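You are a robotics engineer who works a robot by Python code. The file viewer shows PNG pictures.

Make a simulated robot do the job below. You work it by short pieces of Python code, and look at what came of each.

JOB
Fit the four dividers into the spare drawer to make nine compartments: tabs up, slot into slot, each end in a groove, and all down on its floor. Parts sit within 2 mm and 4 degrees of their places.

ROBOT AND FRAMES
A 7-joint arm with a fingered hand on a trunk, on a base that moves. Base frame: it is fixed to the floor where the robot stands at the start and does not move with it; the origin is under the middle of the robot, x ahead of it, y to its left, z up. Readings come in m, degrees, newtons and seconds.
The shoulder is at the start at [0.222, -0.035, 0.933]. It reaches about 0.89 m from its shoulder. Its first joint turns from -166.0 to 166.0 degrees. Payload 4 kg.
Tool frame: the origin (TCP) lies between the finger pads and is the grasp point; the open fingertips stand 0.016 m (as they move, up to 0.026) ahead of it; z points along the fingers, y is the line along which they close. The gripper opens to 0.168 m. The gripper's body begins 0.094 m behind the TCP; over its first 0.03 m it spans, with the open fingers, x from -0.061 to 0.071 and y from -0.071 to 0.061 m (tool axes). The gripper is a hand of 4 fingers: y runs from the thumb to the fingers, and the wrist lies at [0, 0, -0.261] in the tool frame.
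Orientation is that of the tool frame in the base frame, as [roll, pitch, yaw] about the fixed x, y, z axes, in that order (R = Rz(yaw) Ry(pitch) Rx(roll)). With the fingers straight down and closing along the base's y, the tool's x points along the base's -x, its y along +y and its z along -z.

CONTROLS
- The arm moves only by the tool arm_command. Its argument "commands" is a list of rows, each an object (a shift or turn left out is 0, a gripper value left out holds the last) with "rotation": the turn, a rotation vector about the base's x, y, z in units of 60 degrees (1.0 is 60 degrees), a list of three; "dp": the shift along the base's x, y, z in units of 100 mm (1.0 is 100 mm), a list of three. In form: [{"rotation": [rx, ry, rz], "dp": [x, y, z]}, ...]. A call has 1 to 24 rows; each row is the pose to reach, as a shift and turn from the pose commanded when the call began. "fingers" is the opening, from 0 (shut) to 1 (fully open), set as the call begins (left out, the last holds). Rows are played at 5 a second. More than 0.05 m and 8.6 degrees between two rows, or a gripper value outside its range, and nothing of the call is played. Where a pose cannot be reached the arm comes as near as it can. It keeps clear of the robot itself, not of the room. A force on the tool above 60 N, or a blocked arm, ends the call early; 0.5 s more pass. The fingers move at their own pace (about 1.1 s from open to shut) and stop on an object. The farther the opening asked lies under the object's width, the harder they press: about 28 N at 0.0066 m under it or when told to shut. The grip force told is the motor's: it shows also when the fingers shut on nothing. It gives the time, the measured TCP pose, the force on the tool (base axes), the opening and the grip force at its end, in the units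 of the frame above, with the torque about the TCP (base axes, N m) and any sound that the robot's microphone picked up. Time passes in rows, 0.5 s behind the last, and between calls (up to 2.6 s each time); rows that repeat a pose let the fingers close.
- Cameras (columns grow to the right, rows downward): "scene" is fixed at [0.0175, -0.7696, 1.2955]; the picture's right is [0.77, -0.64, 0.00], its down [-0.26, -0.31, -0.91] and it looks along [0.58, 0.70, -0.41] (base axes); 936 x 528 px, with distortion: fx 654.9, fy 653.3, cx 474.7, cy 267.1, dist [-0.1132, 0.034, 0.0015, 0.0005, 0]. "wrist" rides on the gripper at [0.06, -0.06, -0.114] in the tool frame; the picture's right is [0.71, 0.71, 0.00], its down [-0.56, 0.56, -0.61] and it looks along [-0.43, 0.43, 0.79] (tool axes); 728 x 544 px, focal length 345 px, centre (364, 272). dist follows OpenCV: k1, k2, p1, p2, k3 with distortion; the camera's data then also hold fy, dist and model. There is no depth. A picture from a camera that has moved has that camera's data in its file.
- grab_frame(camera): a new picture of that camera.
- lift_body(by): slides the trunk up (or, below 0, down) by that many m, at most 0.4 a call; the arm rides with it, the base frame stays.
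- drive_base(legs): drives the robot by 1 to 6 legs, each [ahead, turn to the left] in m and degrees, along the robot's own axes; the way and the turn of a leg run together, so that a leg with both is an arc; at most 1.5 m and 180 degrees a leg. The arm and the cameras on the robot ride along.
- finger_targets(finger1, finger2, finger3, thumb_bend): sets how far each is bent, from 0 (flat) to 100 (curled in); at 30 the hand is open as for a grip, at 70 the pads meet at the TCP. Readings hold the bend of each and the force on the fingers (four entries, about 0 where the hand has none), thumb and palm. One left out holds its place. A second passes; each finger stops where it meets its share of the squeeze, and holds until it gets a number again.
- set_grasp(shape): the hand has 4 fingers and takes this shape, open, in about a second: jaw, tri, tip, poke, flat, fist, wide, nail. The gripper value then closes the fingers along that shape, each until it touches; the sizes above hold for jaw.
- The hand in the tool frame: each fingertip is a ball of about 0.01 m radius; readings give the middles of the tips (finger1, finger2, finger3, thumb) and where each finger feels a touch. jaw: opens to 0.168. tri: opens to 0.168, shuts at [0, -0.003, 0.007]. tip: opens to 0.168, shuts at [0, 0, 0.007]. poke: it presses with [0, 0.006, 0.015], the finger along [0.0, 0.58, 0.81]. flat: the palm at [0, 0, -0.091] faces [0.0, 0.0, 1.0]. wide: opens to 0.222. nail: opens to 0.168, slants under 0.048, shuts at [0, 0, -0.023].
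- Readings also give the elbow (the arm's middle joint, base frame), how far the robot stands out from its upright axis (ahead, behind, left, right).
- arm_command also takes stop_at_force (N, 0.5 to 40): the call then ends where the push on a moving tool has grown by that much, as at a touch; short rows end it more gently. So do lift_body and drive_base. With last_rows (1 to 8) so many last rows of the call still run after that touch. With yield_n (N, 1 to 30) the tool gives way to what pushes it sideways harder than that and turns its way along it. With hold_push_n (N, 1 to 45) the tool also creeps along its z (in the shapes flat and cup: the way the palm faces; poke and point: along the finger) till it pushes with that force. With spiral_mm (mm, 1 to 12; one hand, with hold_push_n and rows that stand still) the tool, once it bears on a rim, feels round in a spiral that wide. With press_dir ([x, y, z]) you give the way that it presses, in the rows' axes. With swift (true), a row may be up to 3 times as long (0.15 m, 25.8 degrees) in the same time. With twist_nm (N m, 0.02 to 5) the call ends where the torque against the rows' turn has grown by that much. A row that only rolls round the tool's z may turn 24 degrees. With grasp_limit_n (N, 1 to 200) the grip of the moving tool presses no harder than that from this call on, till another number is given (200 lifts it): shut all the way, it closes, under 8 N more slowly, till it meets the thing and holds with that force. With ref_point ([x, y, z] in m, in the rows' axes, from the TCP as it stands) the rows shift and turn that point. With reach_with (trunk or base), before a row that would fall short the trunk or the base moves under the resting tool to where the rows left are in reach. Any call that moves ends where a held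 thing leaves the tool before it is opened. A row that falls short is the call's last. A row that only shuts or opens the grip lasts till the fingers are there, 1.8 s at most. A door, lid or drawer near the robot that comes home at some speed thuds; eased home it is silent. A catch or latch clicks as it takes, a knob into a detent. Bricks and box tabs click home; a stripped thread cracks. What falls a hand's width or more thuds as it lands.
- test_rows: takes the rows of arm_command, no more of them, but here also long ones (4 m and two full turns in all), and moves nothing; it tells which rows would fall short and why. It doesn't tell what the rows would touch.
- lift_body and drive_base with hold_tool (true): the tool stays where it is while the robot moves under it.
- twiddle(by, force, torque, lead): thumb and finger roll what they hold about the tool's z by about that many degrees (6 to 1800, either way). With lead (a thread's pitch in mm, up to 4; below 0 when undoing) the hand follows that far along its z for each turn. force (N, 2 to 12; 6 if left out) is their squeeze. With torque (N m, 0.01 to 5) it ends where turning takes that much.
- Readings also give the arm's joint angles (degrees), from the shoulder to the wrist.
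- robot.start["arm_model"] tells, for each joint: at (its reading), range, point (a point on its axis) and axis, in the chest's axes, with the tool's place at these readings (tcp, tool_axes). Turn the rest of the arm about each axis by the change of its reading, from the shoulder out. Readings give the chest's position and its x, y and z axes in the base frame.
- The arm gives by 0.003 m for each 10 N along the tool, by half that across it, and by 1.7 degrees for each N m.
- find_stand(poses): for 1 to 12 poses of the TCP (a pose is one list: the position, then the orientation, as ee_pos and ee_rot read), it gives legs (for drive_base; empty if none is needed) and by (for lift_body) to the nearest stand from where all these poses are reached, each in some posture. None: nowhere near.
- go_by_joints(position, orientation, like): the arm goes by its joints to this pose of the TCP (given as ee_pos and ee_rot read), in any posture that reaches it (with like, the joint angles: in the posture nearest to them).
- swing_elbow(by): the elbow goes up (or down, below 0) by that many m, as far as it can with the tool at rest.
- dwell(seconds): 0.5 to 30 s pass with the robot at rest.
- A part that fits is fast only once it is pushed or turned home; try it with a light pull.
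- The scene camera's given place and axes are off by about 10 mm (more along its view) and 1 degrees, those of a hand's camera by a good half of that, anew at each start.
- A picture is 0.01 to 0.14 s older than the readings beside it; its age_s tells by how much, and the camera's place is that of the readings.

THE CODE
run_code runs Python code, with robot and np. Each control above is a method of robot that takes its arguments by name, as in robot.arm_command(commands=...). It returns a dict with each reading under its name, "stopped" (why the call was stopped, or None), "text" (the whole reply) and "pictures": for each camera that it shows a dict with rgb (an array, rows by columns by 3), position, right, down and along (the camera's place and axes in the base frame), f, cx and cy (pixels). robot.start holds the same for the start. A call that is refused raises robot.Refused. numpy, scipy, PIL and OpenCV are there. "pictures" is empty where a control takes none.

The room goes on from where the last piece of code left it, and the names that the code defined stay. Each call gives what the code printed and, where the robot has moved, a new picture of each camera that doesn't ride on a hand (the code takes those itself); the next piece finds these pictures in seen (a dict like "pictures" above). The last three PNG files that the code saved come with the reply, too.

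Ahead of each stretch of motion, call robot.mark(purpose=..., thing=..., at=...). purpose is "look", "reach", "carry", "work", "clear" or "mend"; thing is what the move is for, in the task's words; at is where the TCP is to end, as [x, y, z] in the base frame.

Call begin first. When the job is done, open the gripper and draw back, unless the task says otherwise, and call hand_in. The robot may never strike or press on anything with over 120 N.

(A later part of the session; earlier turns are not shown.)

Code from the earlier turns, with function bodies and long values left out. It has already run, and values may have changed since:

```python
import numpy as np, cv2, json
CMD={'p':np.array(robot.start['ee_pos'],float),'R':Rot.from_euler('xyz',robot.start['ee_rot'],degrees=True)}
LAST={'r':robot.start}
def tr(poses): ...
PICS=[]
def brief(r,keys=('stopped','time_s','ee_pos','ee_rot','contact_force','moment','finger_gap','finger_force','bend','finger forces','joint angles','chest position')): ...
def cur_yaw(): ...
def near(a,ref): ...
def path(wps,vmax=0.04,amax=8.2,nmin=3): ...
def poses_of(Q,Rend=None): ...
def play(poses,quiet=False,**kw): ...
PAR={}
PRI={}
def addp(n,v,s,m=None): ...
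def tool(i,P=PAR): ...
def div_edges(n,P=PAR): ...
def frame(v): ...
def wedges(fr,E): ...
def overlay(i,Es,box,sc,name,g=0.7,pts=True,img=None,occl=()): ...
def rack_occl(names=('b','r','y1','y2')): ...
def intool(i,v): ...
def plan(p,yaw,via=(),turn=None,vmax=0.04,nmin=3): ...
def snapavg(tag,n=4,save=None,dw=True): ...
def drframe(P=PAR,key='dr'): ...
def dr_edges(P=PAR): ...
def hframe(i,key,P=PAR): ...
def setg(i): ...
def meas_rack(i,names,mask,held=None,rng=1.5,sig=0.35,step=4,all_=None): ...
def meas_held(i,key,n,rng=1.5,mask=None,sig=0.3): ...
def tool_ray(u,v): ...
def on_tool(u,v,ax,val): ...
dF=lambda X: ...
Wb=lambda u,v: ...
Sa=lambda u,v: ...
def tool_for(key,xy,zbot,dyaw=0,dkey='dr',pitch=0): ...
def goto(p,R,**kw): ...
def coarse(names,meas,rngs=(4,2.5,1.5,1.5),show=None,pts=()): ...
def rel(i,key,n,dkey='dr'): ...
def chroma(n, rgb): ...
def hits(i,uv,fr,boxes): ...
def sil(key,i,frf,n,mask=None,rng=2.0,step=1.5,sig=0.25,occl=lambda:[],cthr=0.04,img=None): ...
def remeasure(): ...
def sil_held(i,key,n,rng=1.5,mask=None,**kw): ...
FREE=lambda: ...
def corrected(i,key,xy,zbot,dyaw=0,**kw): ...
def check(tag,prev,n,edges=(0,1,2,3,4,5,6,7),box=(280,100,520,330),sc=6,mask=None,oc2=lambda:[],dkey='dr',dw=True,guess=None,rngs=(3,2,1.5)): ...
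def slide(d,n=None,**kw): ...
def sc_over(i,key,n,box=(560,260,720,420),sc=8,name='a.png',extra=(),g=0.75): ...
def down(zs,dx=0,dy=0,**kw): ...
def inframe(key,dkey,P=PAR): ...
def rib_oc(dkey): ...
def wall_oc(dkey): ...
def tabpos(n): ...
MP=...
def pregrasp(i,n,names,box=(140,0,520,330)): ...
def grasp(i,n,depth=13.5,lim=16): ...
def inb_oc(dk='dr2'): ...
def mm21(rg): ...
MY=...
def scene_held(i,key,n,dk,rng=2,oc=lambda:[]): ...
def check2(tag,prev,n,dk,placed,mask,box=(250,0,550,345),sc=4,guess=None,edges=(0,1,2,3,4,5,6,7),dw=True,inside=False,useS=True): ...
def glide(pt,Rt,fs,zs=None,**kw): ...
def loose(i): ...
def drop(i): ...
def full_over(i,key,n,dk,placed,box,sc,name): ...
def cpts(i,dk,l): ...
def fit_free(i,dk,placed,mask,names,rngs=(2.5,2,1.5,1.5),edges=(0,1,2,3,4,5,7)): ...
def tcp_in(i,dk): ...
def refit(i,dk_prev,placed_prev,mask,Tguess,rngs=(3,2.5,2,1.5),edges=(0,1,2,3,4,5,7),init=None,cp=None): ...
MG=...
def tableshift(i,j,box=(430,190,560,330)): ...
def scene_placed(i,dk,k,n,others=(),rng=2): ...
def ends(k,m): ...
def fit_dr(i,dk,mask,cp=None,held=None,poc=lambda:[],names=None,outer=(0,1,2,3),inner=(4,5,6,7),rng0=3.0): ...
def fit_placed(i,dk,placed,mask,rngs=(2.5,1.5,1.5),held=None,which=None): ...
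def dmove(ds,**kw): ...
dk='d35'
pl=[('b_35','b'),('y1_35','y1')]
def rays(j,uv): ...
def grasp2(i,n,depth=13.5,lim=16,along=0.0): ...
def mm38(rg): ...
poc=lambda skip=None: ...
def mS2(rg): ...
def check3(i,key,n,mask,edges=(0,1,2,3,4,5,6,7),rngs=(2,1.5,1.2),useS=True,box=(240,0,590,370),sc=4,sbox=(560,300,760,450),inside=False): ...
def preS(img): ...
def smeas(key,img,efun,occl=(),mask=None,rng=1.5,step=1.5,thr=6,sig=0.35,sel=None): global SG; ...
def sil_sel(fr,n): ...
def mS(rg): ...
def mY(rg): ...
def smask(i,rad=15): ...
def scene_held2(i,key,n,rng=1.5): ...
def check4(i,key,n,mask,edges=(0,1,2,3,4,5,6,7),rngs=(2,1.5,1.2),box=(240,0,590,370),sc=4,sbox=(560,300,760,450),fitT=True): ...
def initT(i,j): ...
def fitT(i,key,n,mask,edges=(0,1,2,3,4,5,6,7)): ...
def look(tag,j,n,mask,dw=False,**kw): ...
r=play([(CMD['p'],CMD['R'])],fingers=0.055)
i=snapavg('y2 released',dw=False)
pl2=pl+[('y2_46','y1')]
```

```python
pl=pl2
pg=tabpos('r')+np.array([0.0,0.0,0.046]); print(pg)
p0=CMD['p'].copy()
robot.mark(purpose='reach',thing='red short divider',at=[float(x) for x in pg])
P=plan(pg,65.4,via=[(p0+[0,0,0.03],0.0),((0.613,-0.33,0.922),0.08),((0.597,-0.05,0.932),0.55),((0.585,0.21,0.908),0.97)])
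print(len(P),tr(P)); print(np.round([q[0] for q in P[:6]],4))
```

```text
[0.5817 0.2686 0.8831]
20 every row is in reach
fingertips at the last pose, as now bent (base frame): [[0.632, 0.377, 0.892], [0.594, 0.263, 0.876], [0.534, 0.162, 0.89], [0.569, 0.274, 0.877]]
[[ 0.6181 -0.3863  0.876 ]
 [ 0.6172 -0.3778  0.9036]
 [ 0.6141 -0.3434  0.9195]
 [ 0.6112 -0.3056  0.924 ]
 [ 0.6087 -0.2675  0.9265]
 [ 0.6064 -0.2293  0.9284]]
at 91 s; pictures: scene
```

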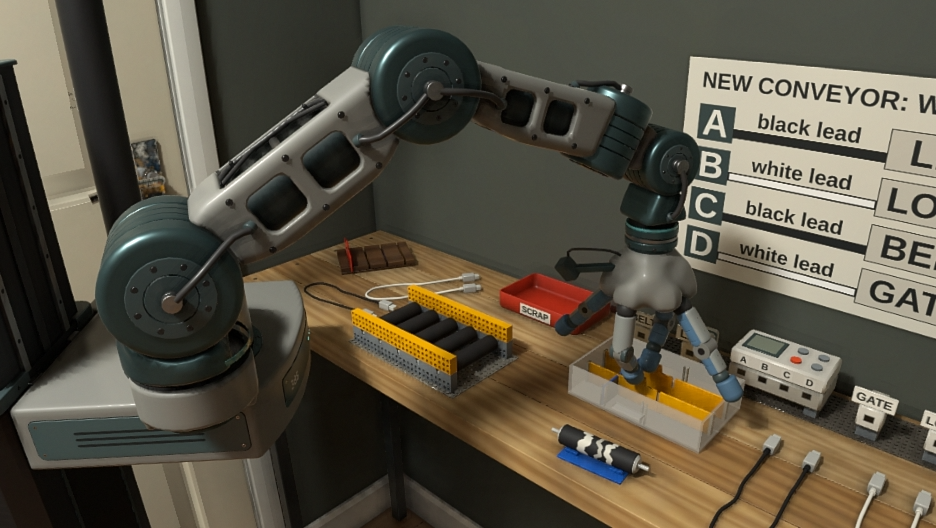

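```python
r=play(P); print(r['fingertips'])
i=snapavg('pre red',dw=False,save='b.png'); setg(i)
PAR[f'T{i}']=PAR['T37'].copy()
def mmr(rg):
    meas_rack(i,['r'],MP,rng=rg,step=2); return [('rack','r',i)]
PRI[f'T{i}']=(PAR['T37'].copy(),np.array([2,2,0.5,.08,.08,.3]))
overlay(i,[(wedges(frame(PAR['rack_r']),div_edges('r')),(0,255,0))],(230,80,520,340),5,'a.png',occl=rack_occl(['r']),pts=False)
```

```text
{'stopped': None, 'time_s': 95.1, 'ee_pos': [0.5819, 0.2684, 0.883], 'ee_rot': [-179.9, 0.5, 65.4], 'contact_force': [-0.5, -0.5, -0.2], 'moment': [0.01, 0.01, 0.02], 'finger_gap': 0.0102, 'finger_force': 0.0, 'bend': [5.0, 68.0, 5.0, 67.0], 'finger forces': [0.0, 0.1, 0.1, 0.0, 0.1, 0.0], 'joint angles': [6.9, -100.4, 60.8, 43.1, -0.2, 76.7, 83.7], 'chest position': [0.1342, -0.0411, 1.0818]}
EXTRA ["joints allow a turn about the tool's z of: [80.0, -250.0]"]
[[0.1238, -0.0001, -0.0117], [0.0, 0.0146, 0.0071], [-0.1243, -0.0002, -0.0127], [-0.0003, -0.0142, 0.0058]]
pic 47 pre red
at 95 s; pictures: scene, b.png, a.png
```

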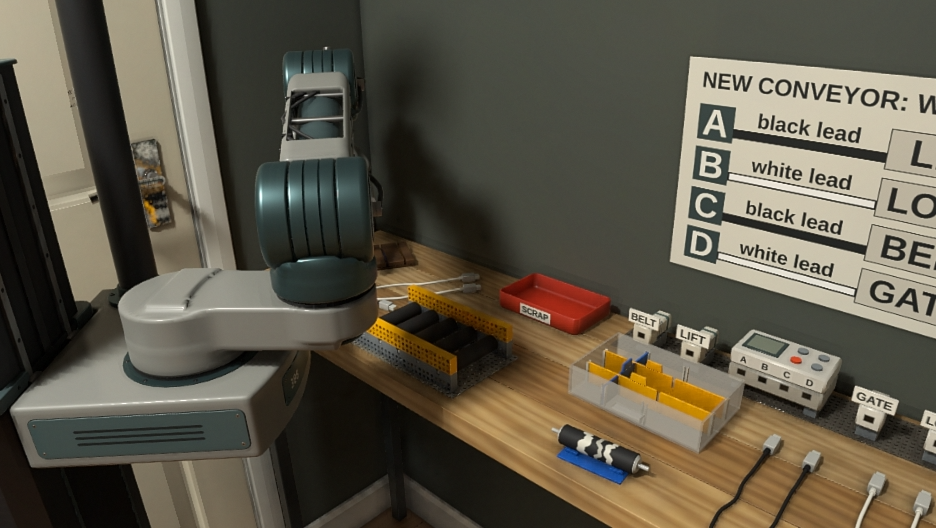

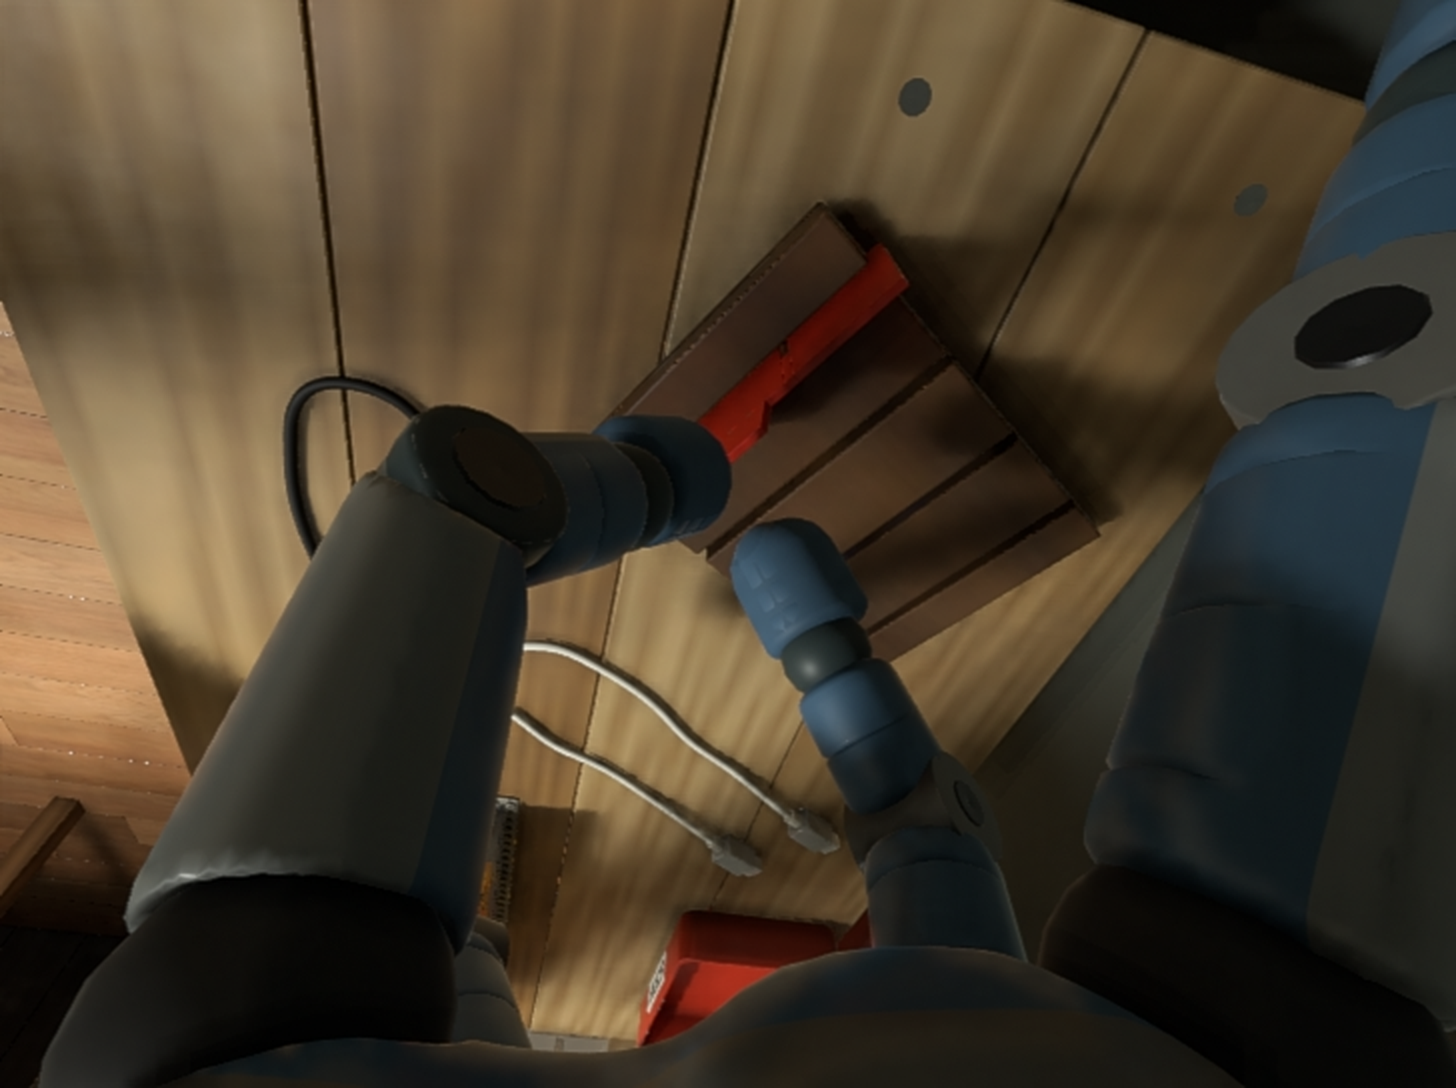

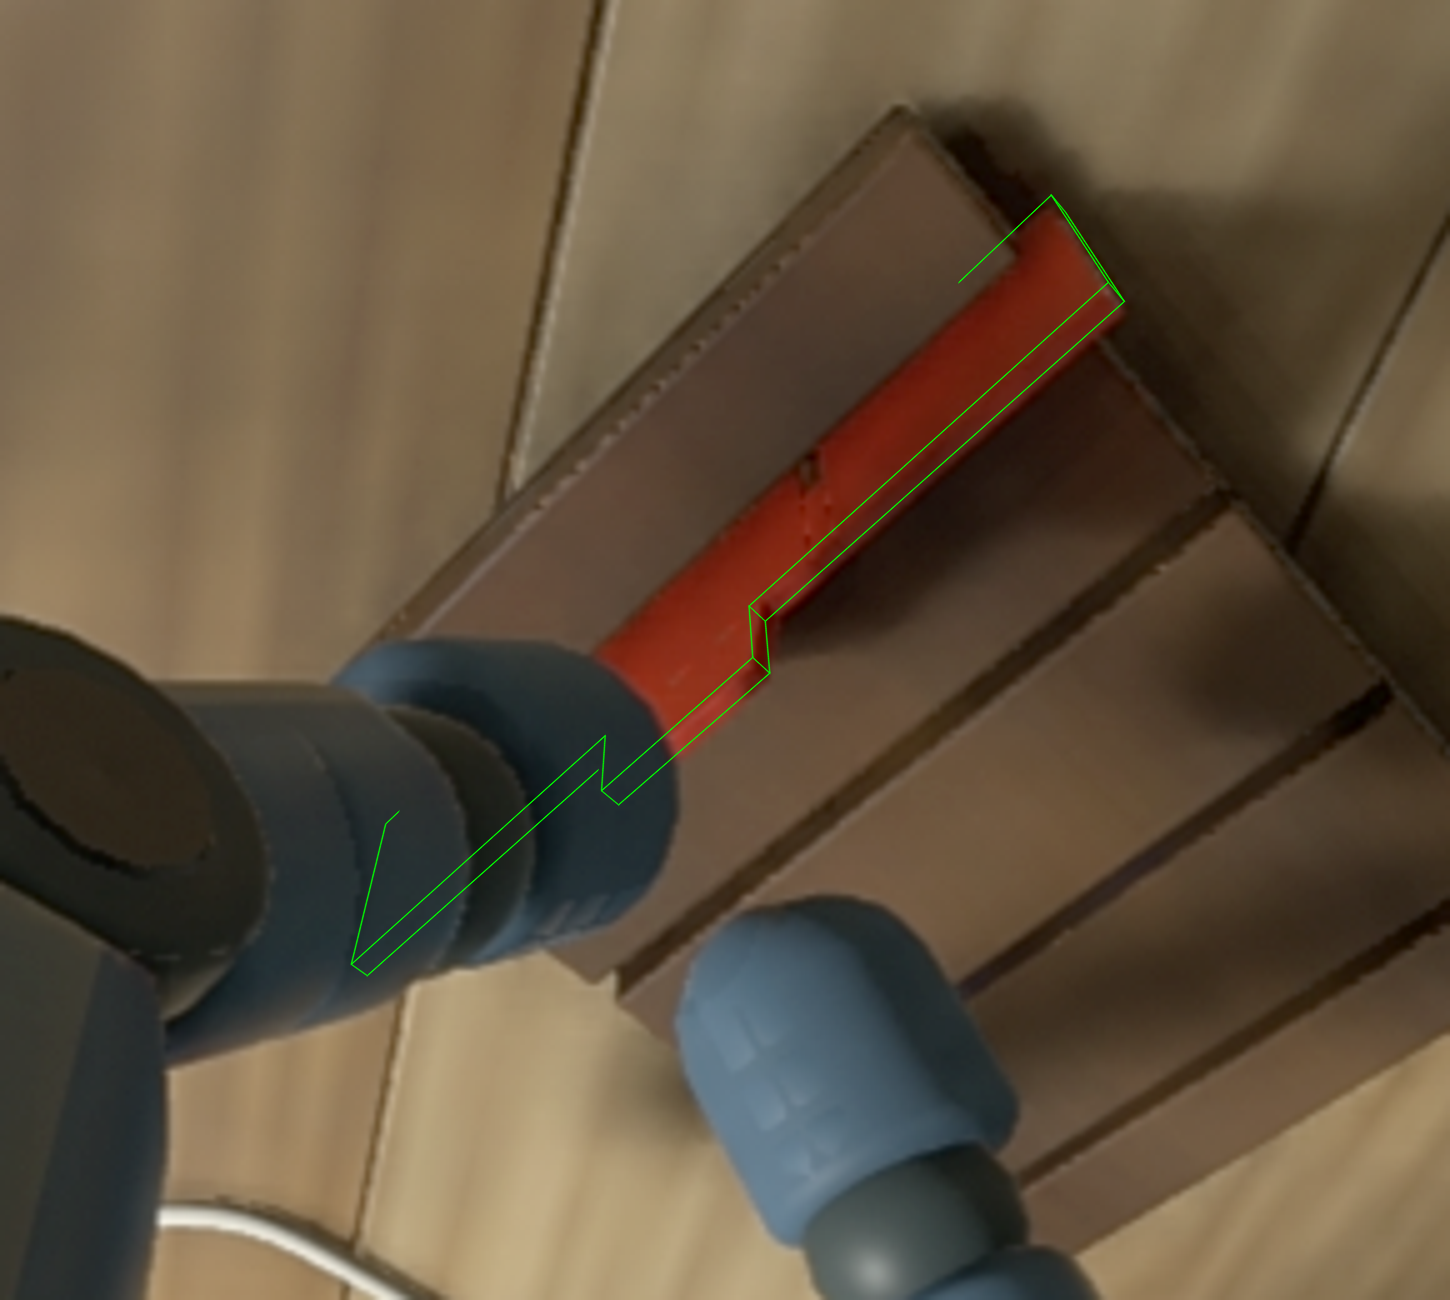

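```python
def mmr(rg):
    sil(('rack','r',i),i,lambda P: frame(P['rack_r']),'r',mask=MP,rng=rg,cthr=0.03,occl=lambda: [o for o in rack_occl(['r'])]); return [('rack','r',i)]
coarse([f'T{i}'],mmr,(3,2,1.5))
p,R=tool(i); print('tab in tool',R.T@(tabpos('r')-p)*1000, intool(i,PAR['rack_r'])[1]); print('actual-cmd',(p-CMD['p'])*1000)
overlay(i,[(wedges(frame(PAR['rack_r']),div_edges('r')),(0,255,0))],(230,80,520,340),4,'a.png',occl=rack_occl(['r']))
off=R.T@(tabpos('r')-p)*1000
assert abs(off[0])<3 and abs(off[1])<3
want=tabpos('r')+[0,0,0.0135]-R@np.array([0,0.001,0]); tgt=CMD['p']+want-p; p0=CMD['p'].copy()
robot.mark(purpose='reach',thing='red short divider',at=[float(x) for x in want])
fs=[(.5,.12),(.9,.27),(1,.42),(1,.57),(1,.72),(1,.86),(1,.95),(1,1)]
r=play([(np.r_[p0[:2]+(tgt-p0)[:2]*a,p0[2]+(tgt-p0)[2]*b],CMD['R']) for a,b in fs],stop_at_force=4); print('want',want)
i=snapavg('at red',dw=False); setg(i); initT(i,47); coarse([f'T{i}'],mmr,(3,2,1.5))
p,R=tool(i); print('tab in tool',R.T@(tabpos('r')-p)*1000)
overlay(i,[(wedges(frame(PAR['rack_r']),div_edges('r')),(0,255,0))],(230,80,520,340),4,'b.png',occl=rack_occl(['r']))
```

```text
chi2/n 3.24 n 20 it 13
chi2/n 3.84 n 29 it 3
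chi2/n 2.66 n 26 it 1
T47 [-1.17  0.91  0.84 -0.05  0.08  1.48] +- [0.14 0.24 0.46 0.08 0.08 0.17]
tab in tool [ 0.0781  1.9491 46.9978] [179.6627   0.5245   1.39  ]
actual-cmd [-1.5272  1.0703  1.0013]
{'stopped': None, 'time_s': 97.0, 'ee_pos': [0.5819, 0.2669, 0.8495], 'ee_rot': [-179.9, 0.4, 65.4], 'contact_force': [0.6, -1.3, 0.9], 'moment': [0.02, 0.01, -0.01], 'finger_gap': 0.0102, 'finger_force': 0.0, 'bend': [5.0, 68.0, 5.0, 67.0], 'finger forces': [0.1, 0.1, 0.1, 0.0, 0.0, 0.0], 'joint angles': [7.2, -100.6, 62.3, 45.0, -0.2, 73.1, 83.4], 'chest position': [0.1342, -0.0416, 1.0702]}
EXTRA ["joints allow a turn about the tool's z of: [80.0, -250.0]"]
want [0.5808 0.269  0.8507]
pic 48 at red
chi2/n 1.75 n 49 it 3
chi2/n 1.67 n 51 it 2
chi2/n 1.58 n 52 it 2
T48 [-1.21  2.28  1.21  0.04  0.15  1.43] +- [0.06 0.07 0.13 0.09 0.08 0.05]
tab in tool [ 0.0931  1.6154 14.0934]
at 97 s; pictures: scene, a.png, b.png
```

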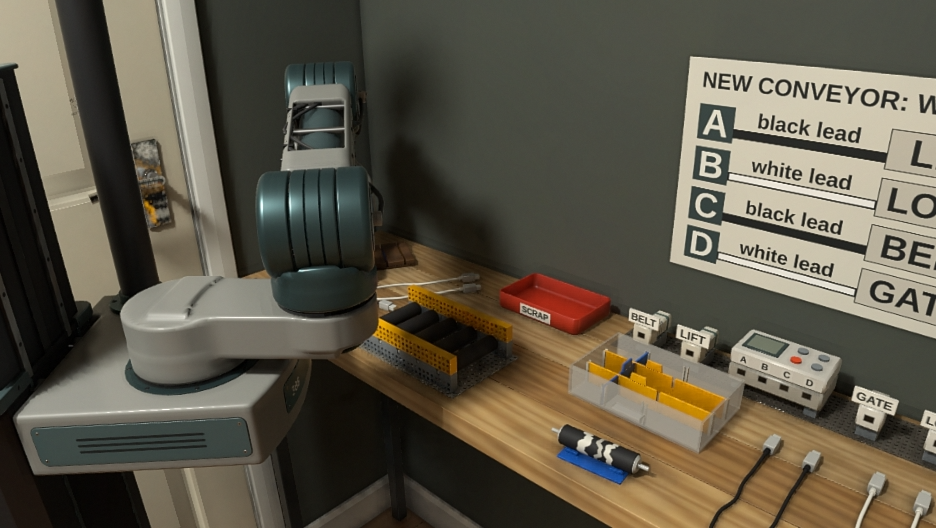

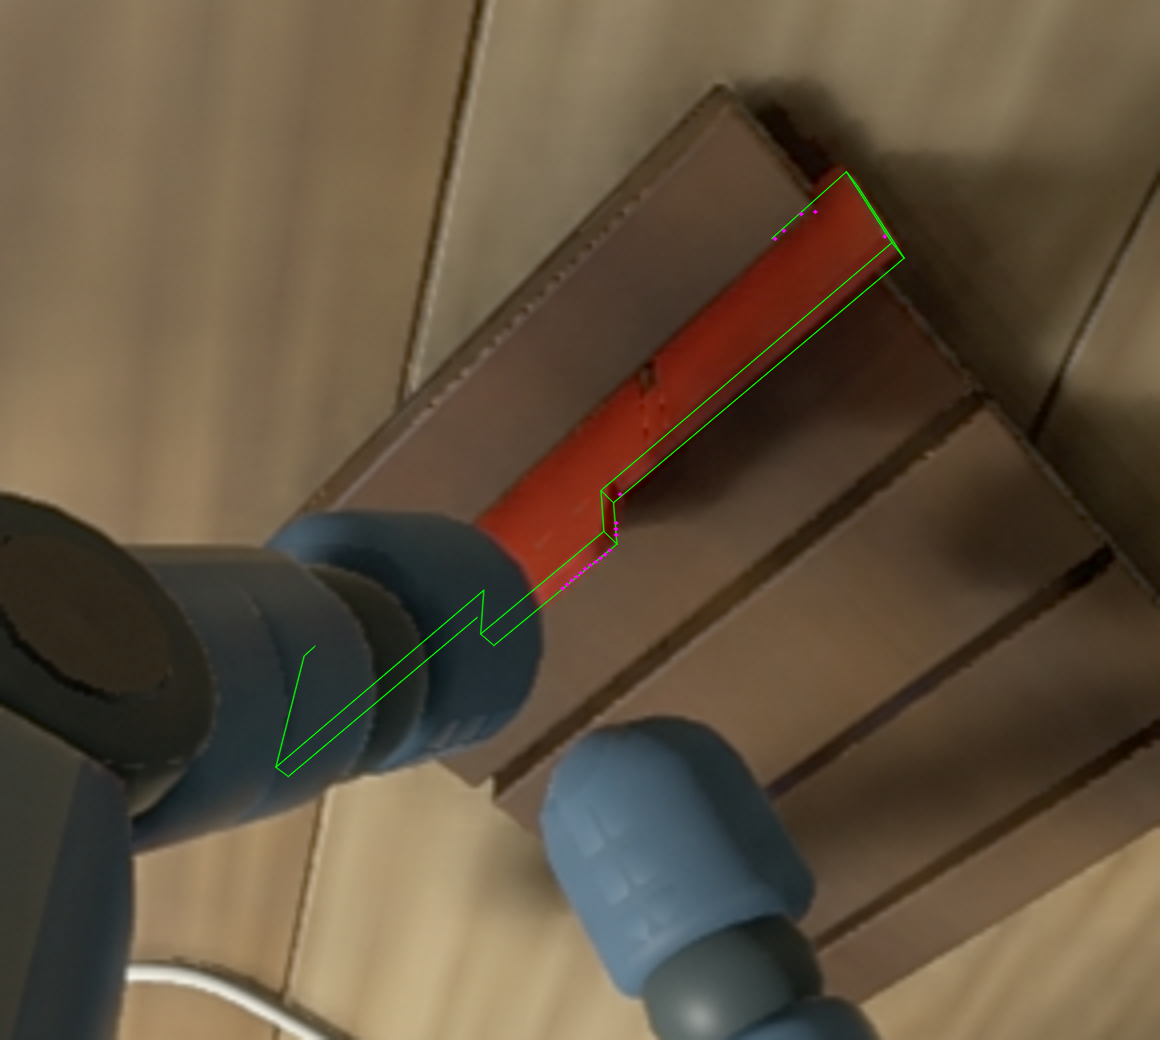

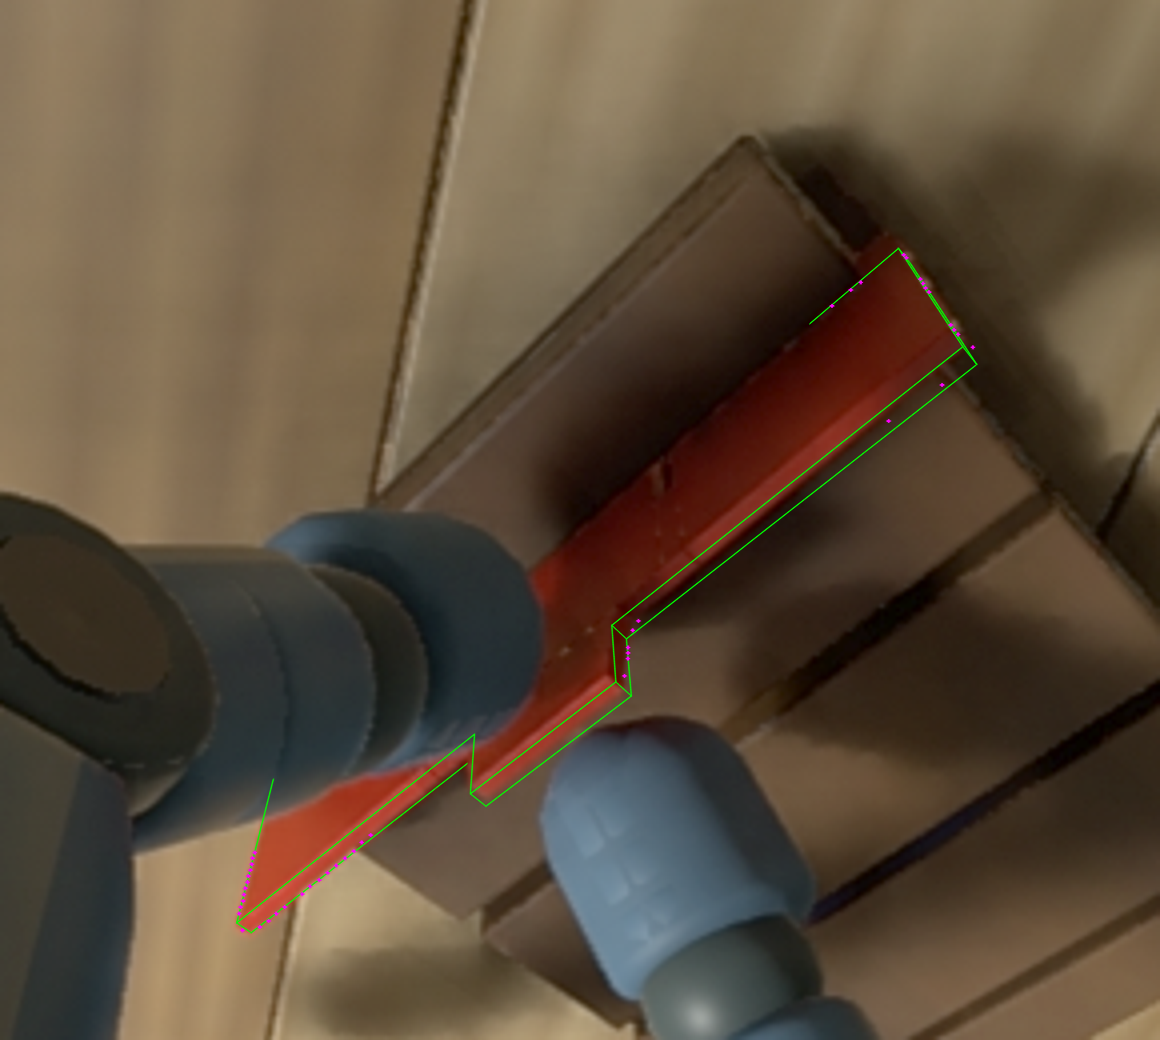

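```python
r=robot.finger_targets(finger2=72,thumb_bend=72); LAST['r']=r; brief(r); print(r['fingertips'],r.get('touch'))
i=snapavg('red pinched',dw=False,save='a.png'); setg(i)
```

```text
{'stopped': None, 'time_s': 98.3, 'ee_pos': [0.5818, 0.2671, 0.8496], 'ee_rot': [-179.9, 0.4, 65.5], 'contact_force': [0.9, 0.8, -0.8], 'moment': [-0.01, 0.02, -0.03], 'finger_gap': 0.1102, 'finger_force': 6.7, 'bend': [5.0, 70.0, 5.0, 72.0], 'finger forces': [0.0, 7.3, 0.1, 0.1, 7.1, 0.0], 'joint angles': [7.2, -100.6, 62.3, 45.0, -0.2, 73.1, 83.4], 'chest position': [0.1342, -0.0415, 1.0702]}
[[0.1238, -0.0001, -0.0117], [-0.0004, 0.0106, 0.0059], [-0.1243, -0.0002, -0.0127], [0.0, -0.0053, 0.0055]] [None, [-0.0002, 0.0026, 0.0061], None, [0.0004, 0.0012, 0.005]]
pic 49 red pinched
at 98 s; pictures: scene, a.png
```

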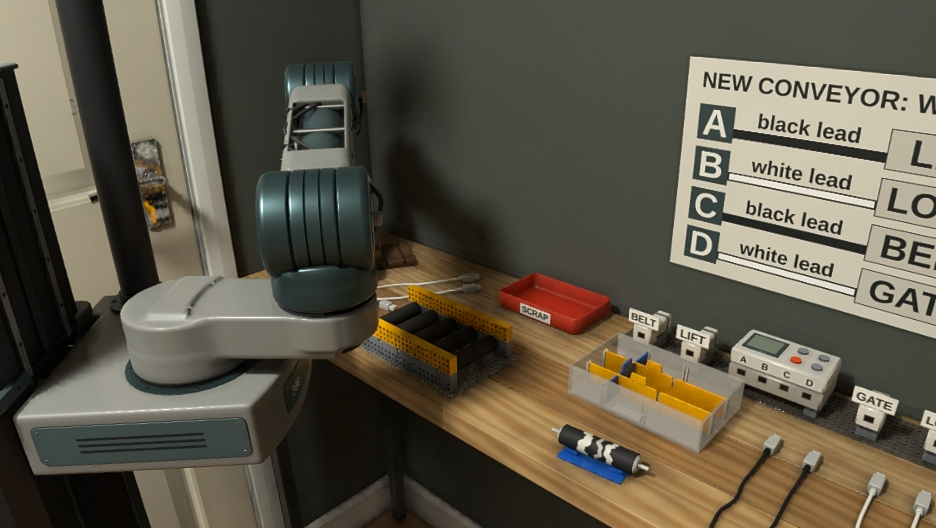

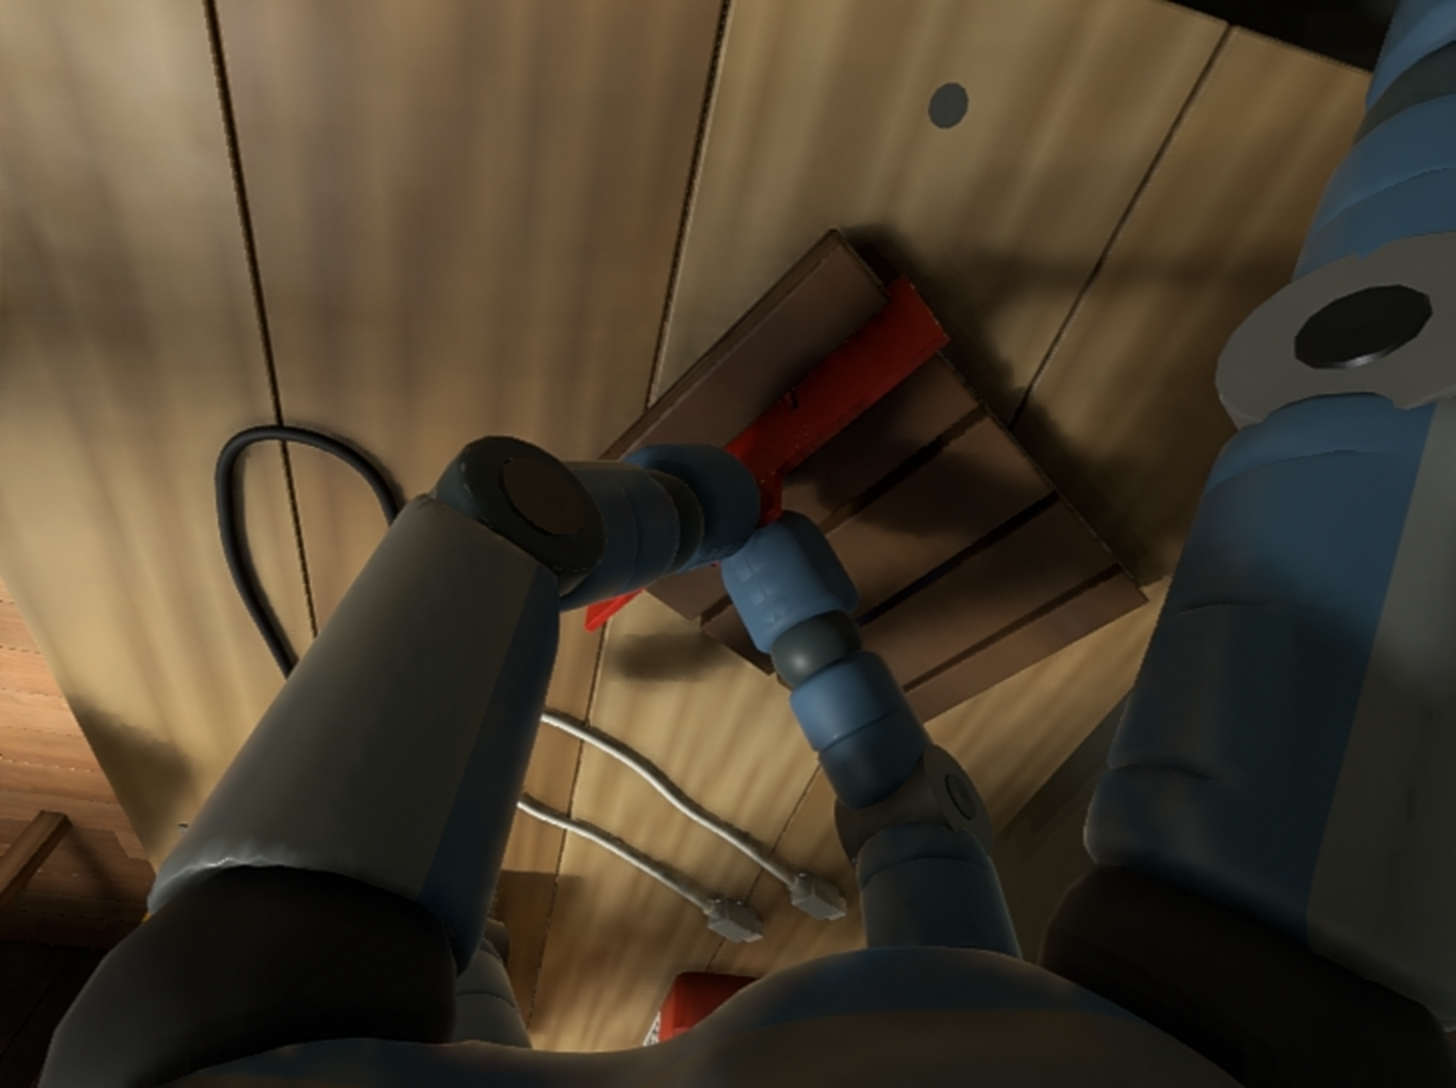

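```python
robot.mark(purpose='carry',thing='red short divider',at=[0.581,0.268,0.905])
p0=CMD['p'].copy(); ty=CMD['R'].as_matrix()[:,1]
r=play([(p0+np.array([0,0,z/1000])-ty*0.0008*min(1,z/3),CMD['R']) for z in (2,7,16,28,42,55)]); print(r['fingertips'],r.get('touch'))
i=snapavg('red lifted',dw=False,save='b.png'); setg(i)
addp('hr',[0.0,2.3,-13.3,-1,0.4,0],[2,1.5,0.7,3,1.5,1.5])
coarse(['hr'],lambda rg: (sil_held(i,'hr','r',rng=rg,mask=MG,cthr=0.025),[('hr',i)])[1],(4,3,2,1.5))
overlay(i,[(wedges(hframe(i,'hr'),div_edges('r')),(255,255,0))],(260,110,500,335),5,'a.png',g=0.7)
```

```text
{'stopped': None, 'time_s': 100.0, 'ee_pos': [0.5809, 0.268, 0.9043], 'ee_rot': [-179.9, 0.4, 65.5], 'contact_force': [-0.9, 0.0, -0.6], 'moment': [0.0, -0.01, 0.04], 'finger_gap': 0.1102, 'finger_force': 7.4, 'bend': [5.0, 70.0, 5.0, 73.0], 'finger forces': [0.0, 7.2, 0.0, 0.0, 7.2, 0.0], 'joint angles': [4.9, -98.5, 56.5, 44.8, -0.3, 79.1, 83.7], 'chest position': [0.1342, -0.0415, 1.0702]}
EXTRA ['touch: [-, [0.0001, 0.0029, 0.0046], -, [0.0, 0.0011, 0.0046]]', "joints allow a turn about the tool's z of: [80.0, -330.0]"]
[[0.1238, -0.0001, -0.0117], [-0.0004, 0.0106, 0.0059], [-0.1243, -0.0002, -0.0127], [0.0, -0.0053, 0.0055]] [None, [0.0001, 0.0029, 0.0046], None, [0.0, 0.0011, 0.0046]]
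pic 50 red lifted
chi2/n 0.78 n 121 it 9
chi2/n 1.04 n 127 it 3
chi2/n 1.08 n 124 it 2
chi2/n 1.16 n 131 it 3
hr [ -0.79   2.19 -13.05  -5.76   0.39  -0.04] +- [0.03 0.05 0.11 0.07 0.1  0.06]
at 100 s; pictures: scene, b.png, a.png
```

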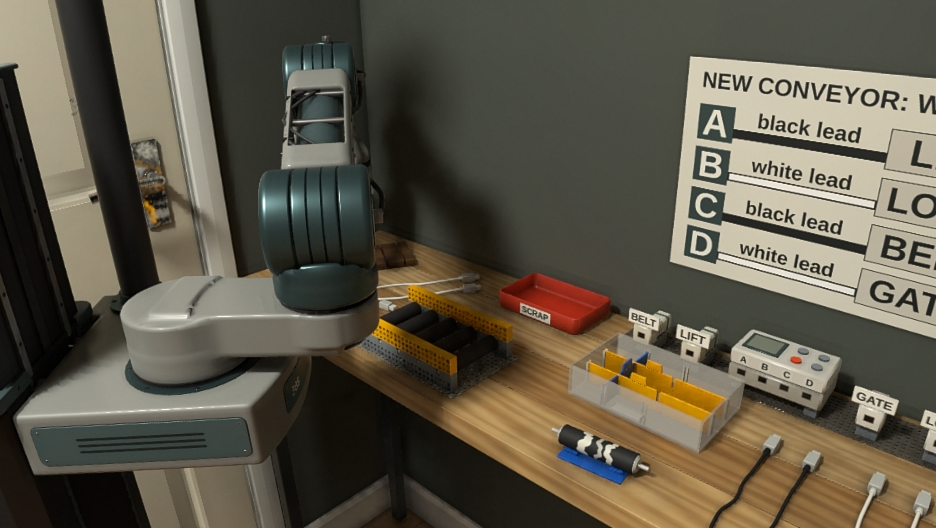

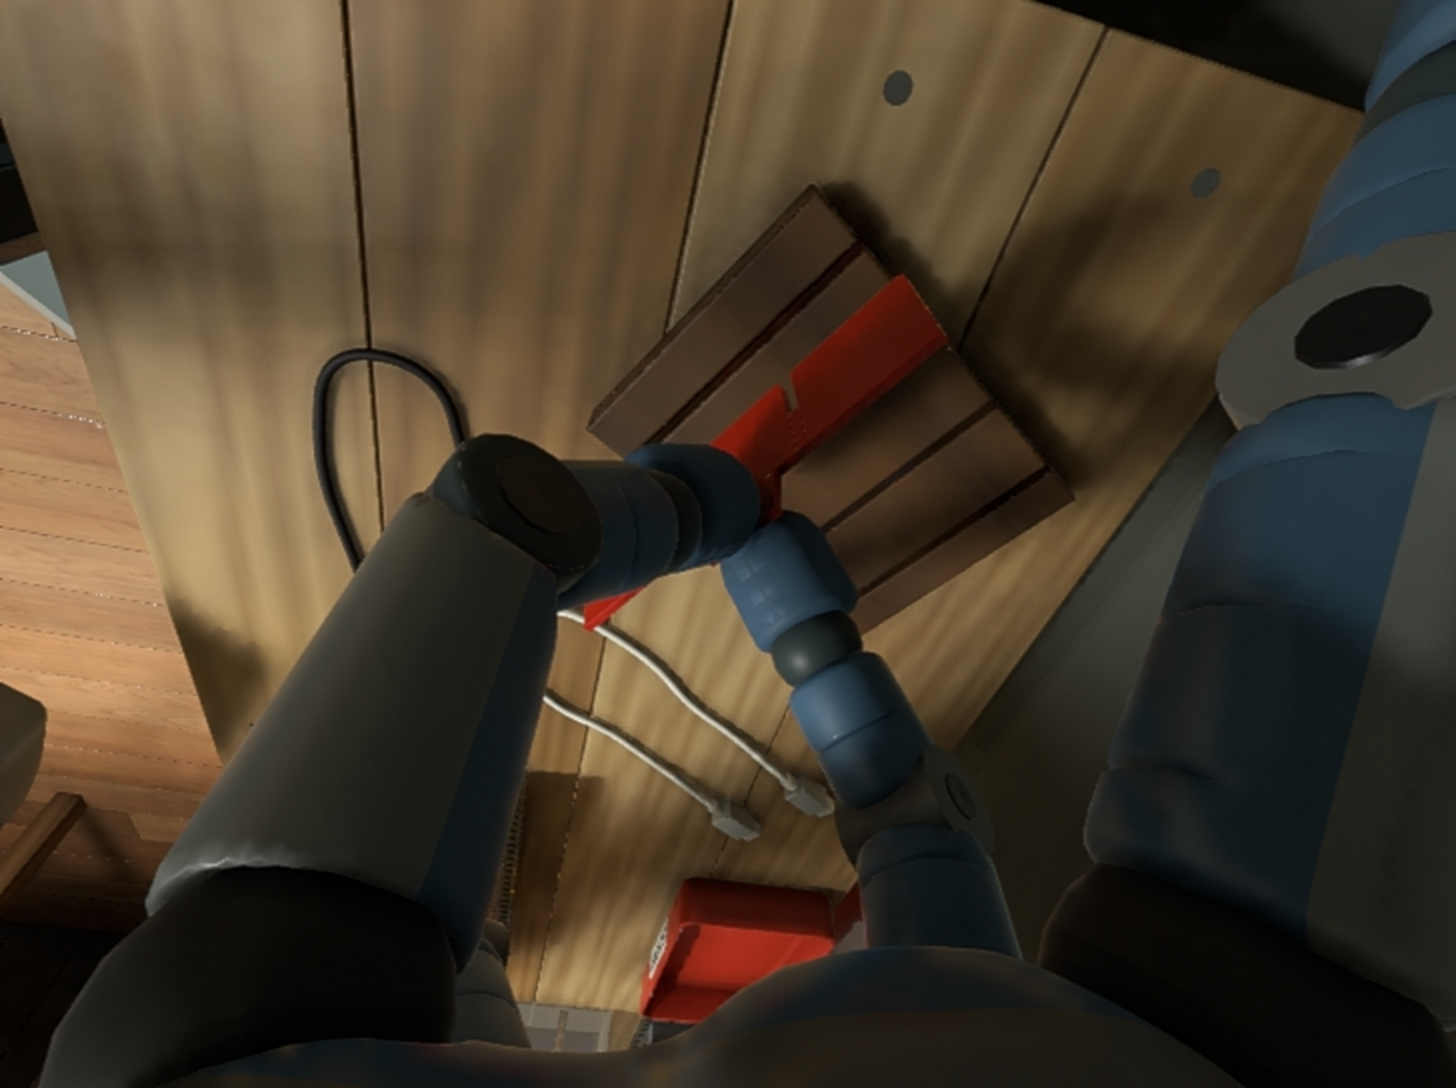

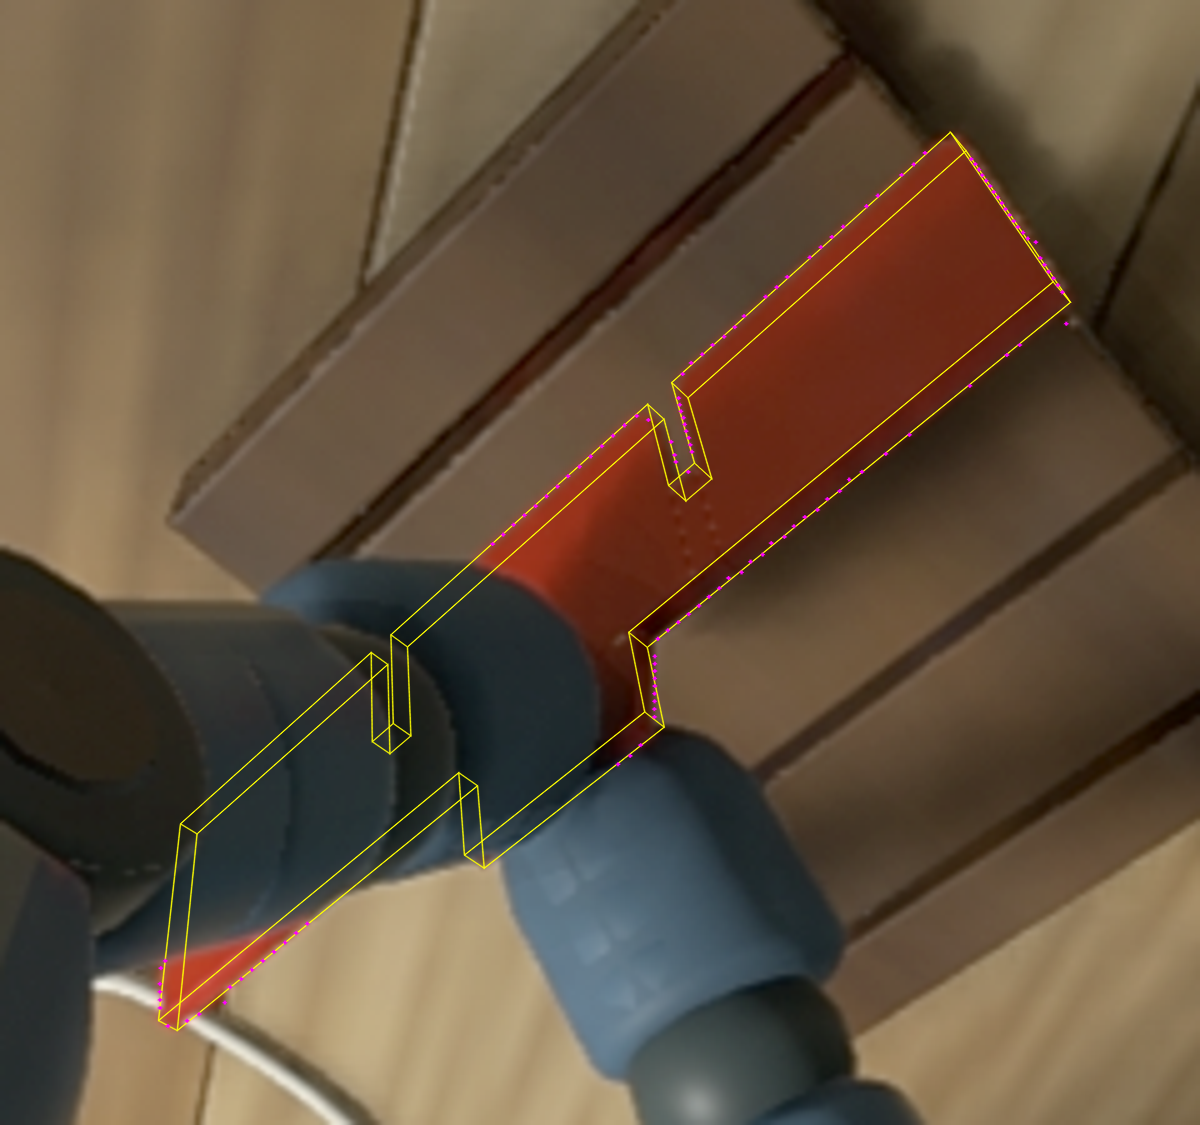

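```python
addp('hr2',PAR['hr'],[2,1.5,0.7,3,1.5,1.5])
coarse(['hr2'],lambda rg: (meas_held(i,'hr2','r',rng=rg,mask=MG),[('hr2',i)])[1],(1.5,1.2))
PAR['hr']=(PAR['hr']+PAR['hr2'])/2
pt,Rt=tool_for('hr',(0,-16.0),56,dyaw=180,dkey=dk); print(pt,Rt.as_euler('xyz',degrees=True))
yaw=Rt.as_euler('xyz',degrees=True)[2]
y0=cur_yaw(); d=near(yaw,y0)-y0; print(d)
Q=path([((0.585,0.19,0.937),0.08*d),((0.595,-0.06,0.948),0.5*d),((0.627,-0.34,0.93),0.97*d),(pt,d)],vmax=0.04)
P=poses_of(Q,Rt); print(len(P),tr(P))
pe,Re=tool_for('hr',(0,-16.0),10,dyaw=180,dkey=dk)
print(tr(P[::2]+[P[-1],(pe,Re)]))
```

```text
chi2/n 0.77 n 301 it 6
chi2/n 0.67 n 295 it 4
hr2 [ -0.85   1.82 -12.46  -5.52   0.72   0.11] +- [0.03 0.05 0.11 0.06 0.09 0.05]
[ 0.6406 -0.4073  0.9006] [174.3618   0.5501   5.8489]
-59.551106555577604
20 every row is in reach
fingertips at the last pose, as now bent (base frame): [[0.764, -0.394, 0.911], [0.642, -0.418, 0.896], [0.518, -0.419, 0.915], [0.64, -0.402, 0.895]]
every row is in reach
fingertips at the last pose, as now bent (base frame): [[0.764, -0.394, 0.865], [0.642, -0.418, 0.85], [0.518, -0.419, 0.869], [0.64, -0.402, 0.849]]
at 100 s; pictures: scene
```

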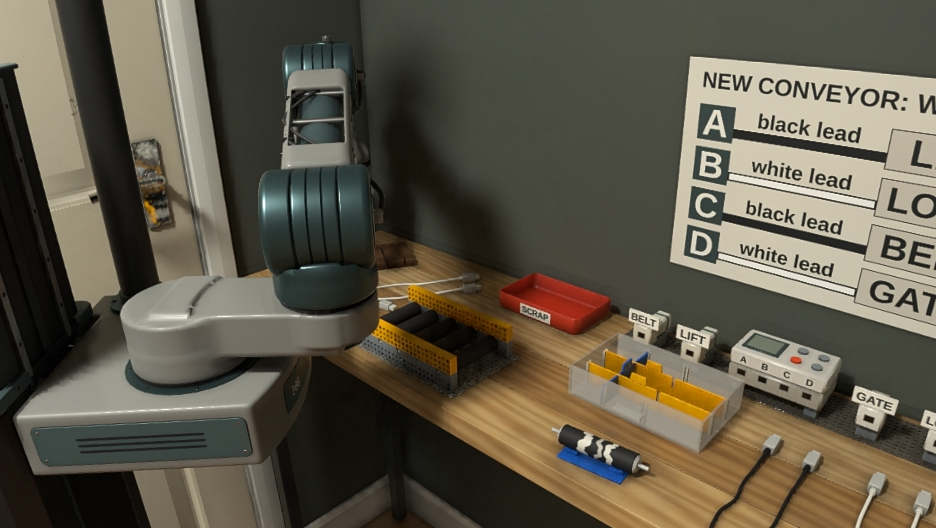

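```python
robot.mark(purpose='carry',thing='red short divider',at=[float(x) for x in pt])
r=play(P); print(r['fingertips'],r.get('touch'))
i=snapavg('V red',dw=True,save='c.png'); setg(i)
addp(f'h{i}',PAR['hr'],[1,1,0.6,2,1,1])
full_over(i,f'h{i}','r',dk,pl,(170,30,600,400),3,'a.png')
overlay('S',[(wedges(hframe(i,f'h{i}'),div_edges('r')),(255,255,0)),(wedges(drframe(PAR,dk),dr_edges()),(0,255,0))],(560,300,760,450),7,'b.png',img=np.round(PICS[i]['S']).astype(np.uint8),g=0.8,pts=False)
```

```text
{'stopped': None, 'time_s': 104.5, 'ee_pos': [0.6428, -0.4089, 0.9018], 'ee_rot': [174.7, 1.0, 6.0], 'contact_force': [0.3, 0.6, -0.8], 'moment': [-0.03, 0.03, 0.02], 'finger_gap': 0.1102, 'finger_force': 7.1, 'bend': [5.0, 70.0, 5.0, 73.0], 'finger forces': [0.1, 7.1, 0.1, 0.0, 7.1, 0.0], 'joint angles': [58.4, -78.5, 44.9, 65.3, 14.6, 68.1, 55.7], 'chest position': [0.134, -0.0422, 1.0654]}
EXTRA ['touch: [-, [0.0002, 0.003, 0.0051], -, [0.0005, 0.0011, 0.0054]]', "joints allow a turn about the tool's z of: [180.0, -230.0]"]
[[0.1238, -0.0001, -0.0117], [-0.0004, 0.0106, 0.0059], [-0.1243, -0.0002, -0.0127], [0.0, -0.0053, 0.0055]] [None, [0.0002, 0.003, 0.0051], None, [0.0005, 0.0011, 0.0054]]
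{'ee_pos': [0.6424, -0.4094, 0.9016], 'ee_rot': [174.6, 0.9, 6.0], 'mean force': [0.02, -0.15, -0.4], 'bend': [5.0, 70.0, 5.0, 73.0], 'finger forces': [0.0, 7.0, 0.0, 0.1, 7.2, 0.0]}
pic 51 V red
at 105 s; pictures: scene, c.png, a.png, b.png
```

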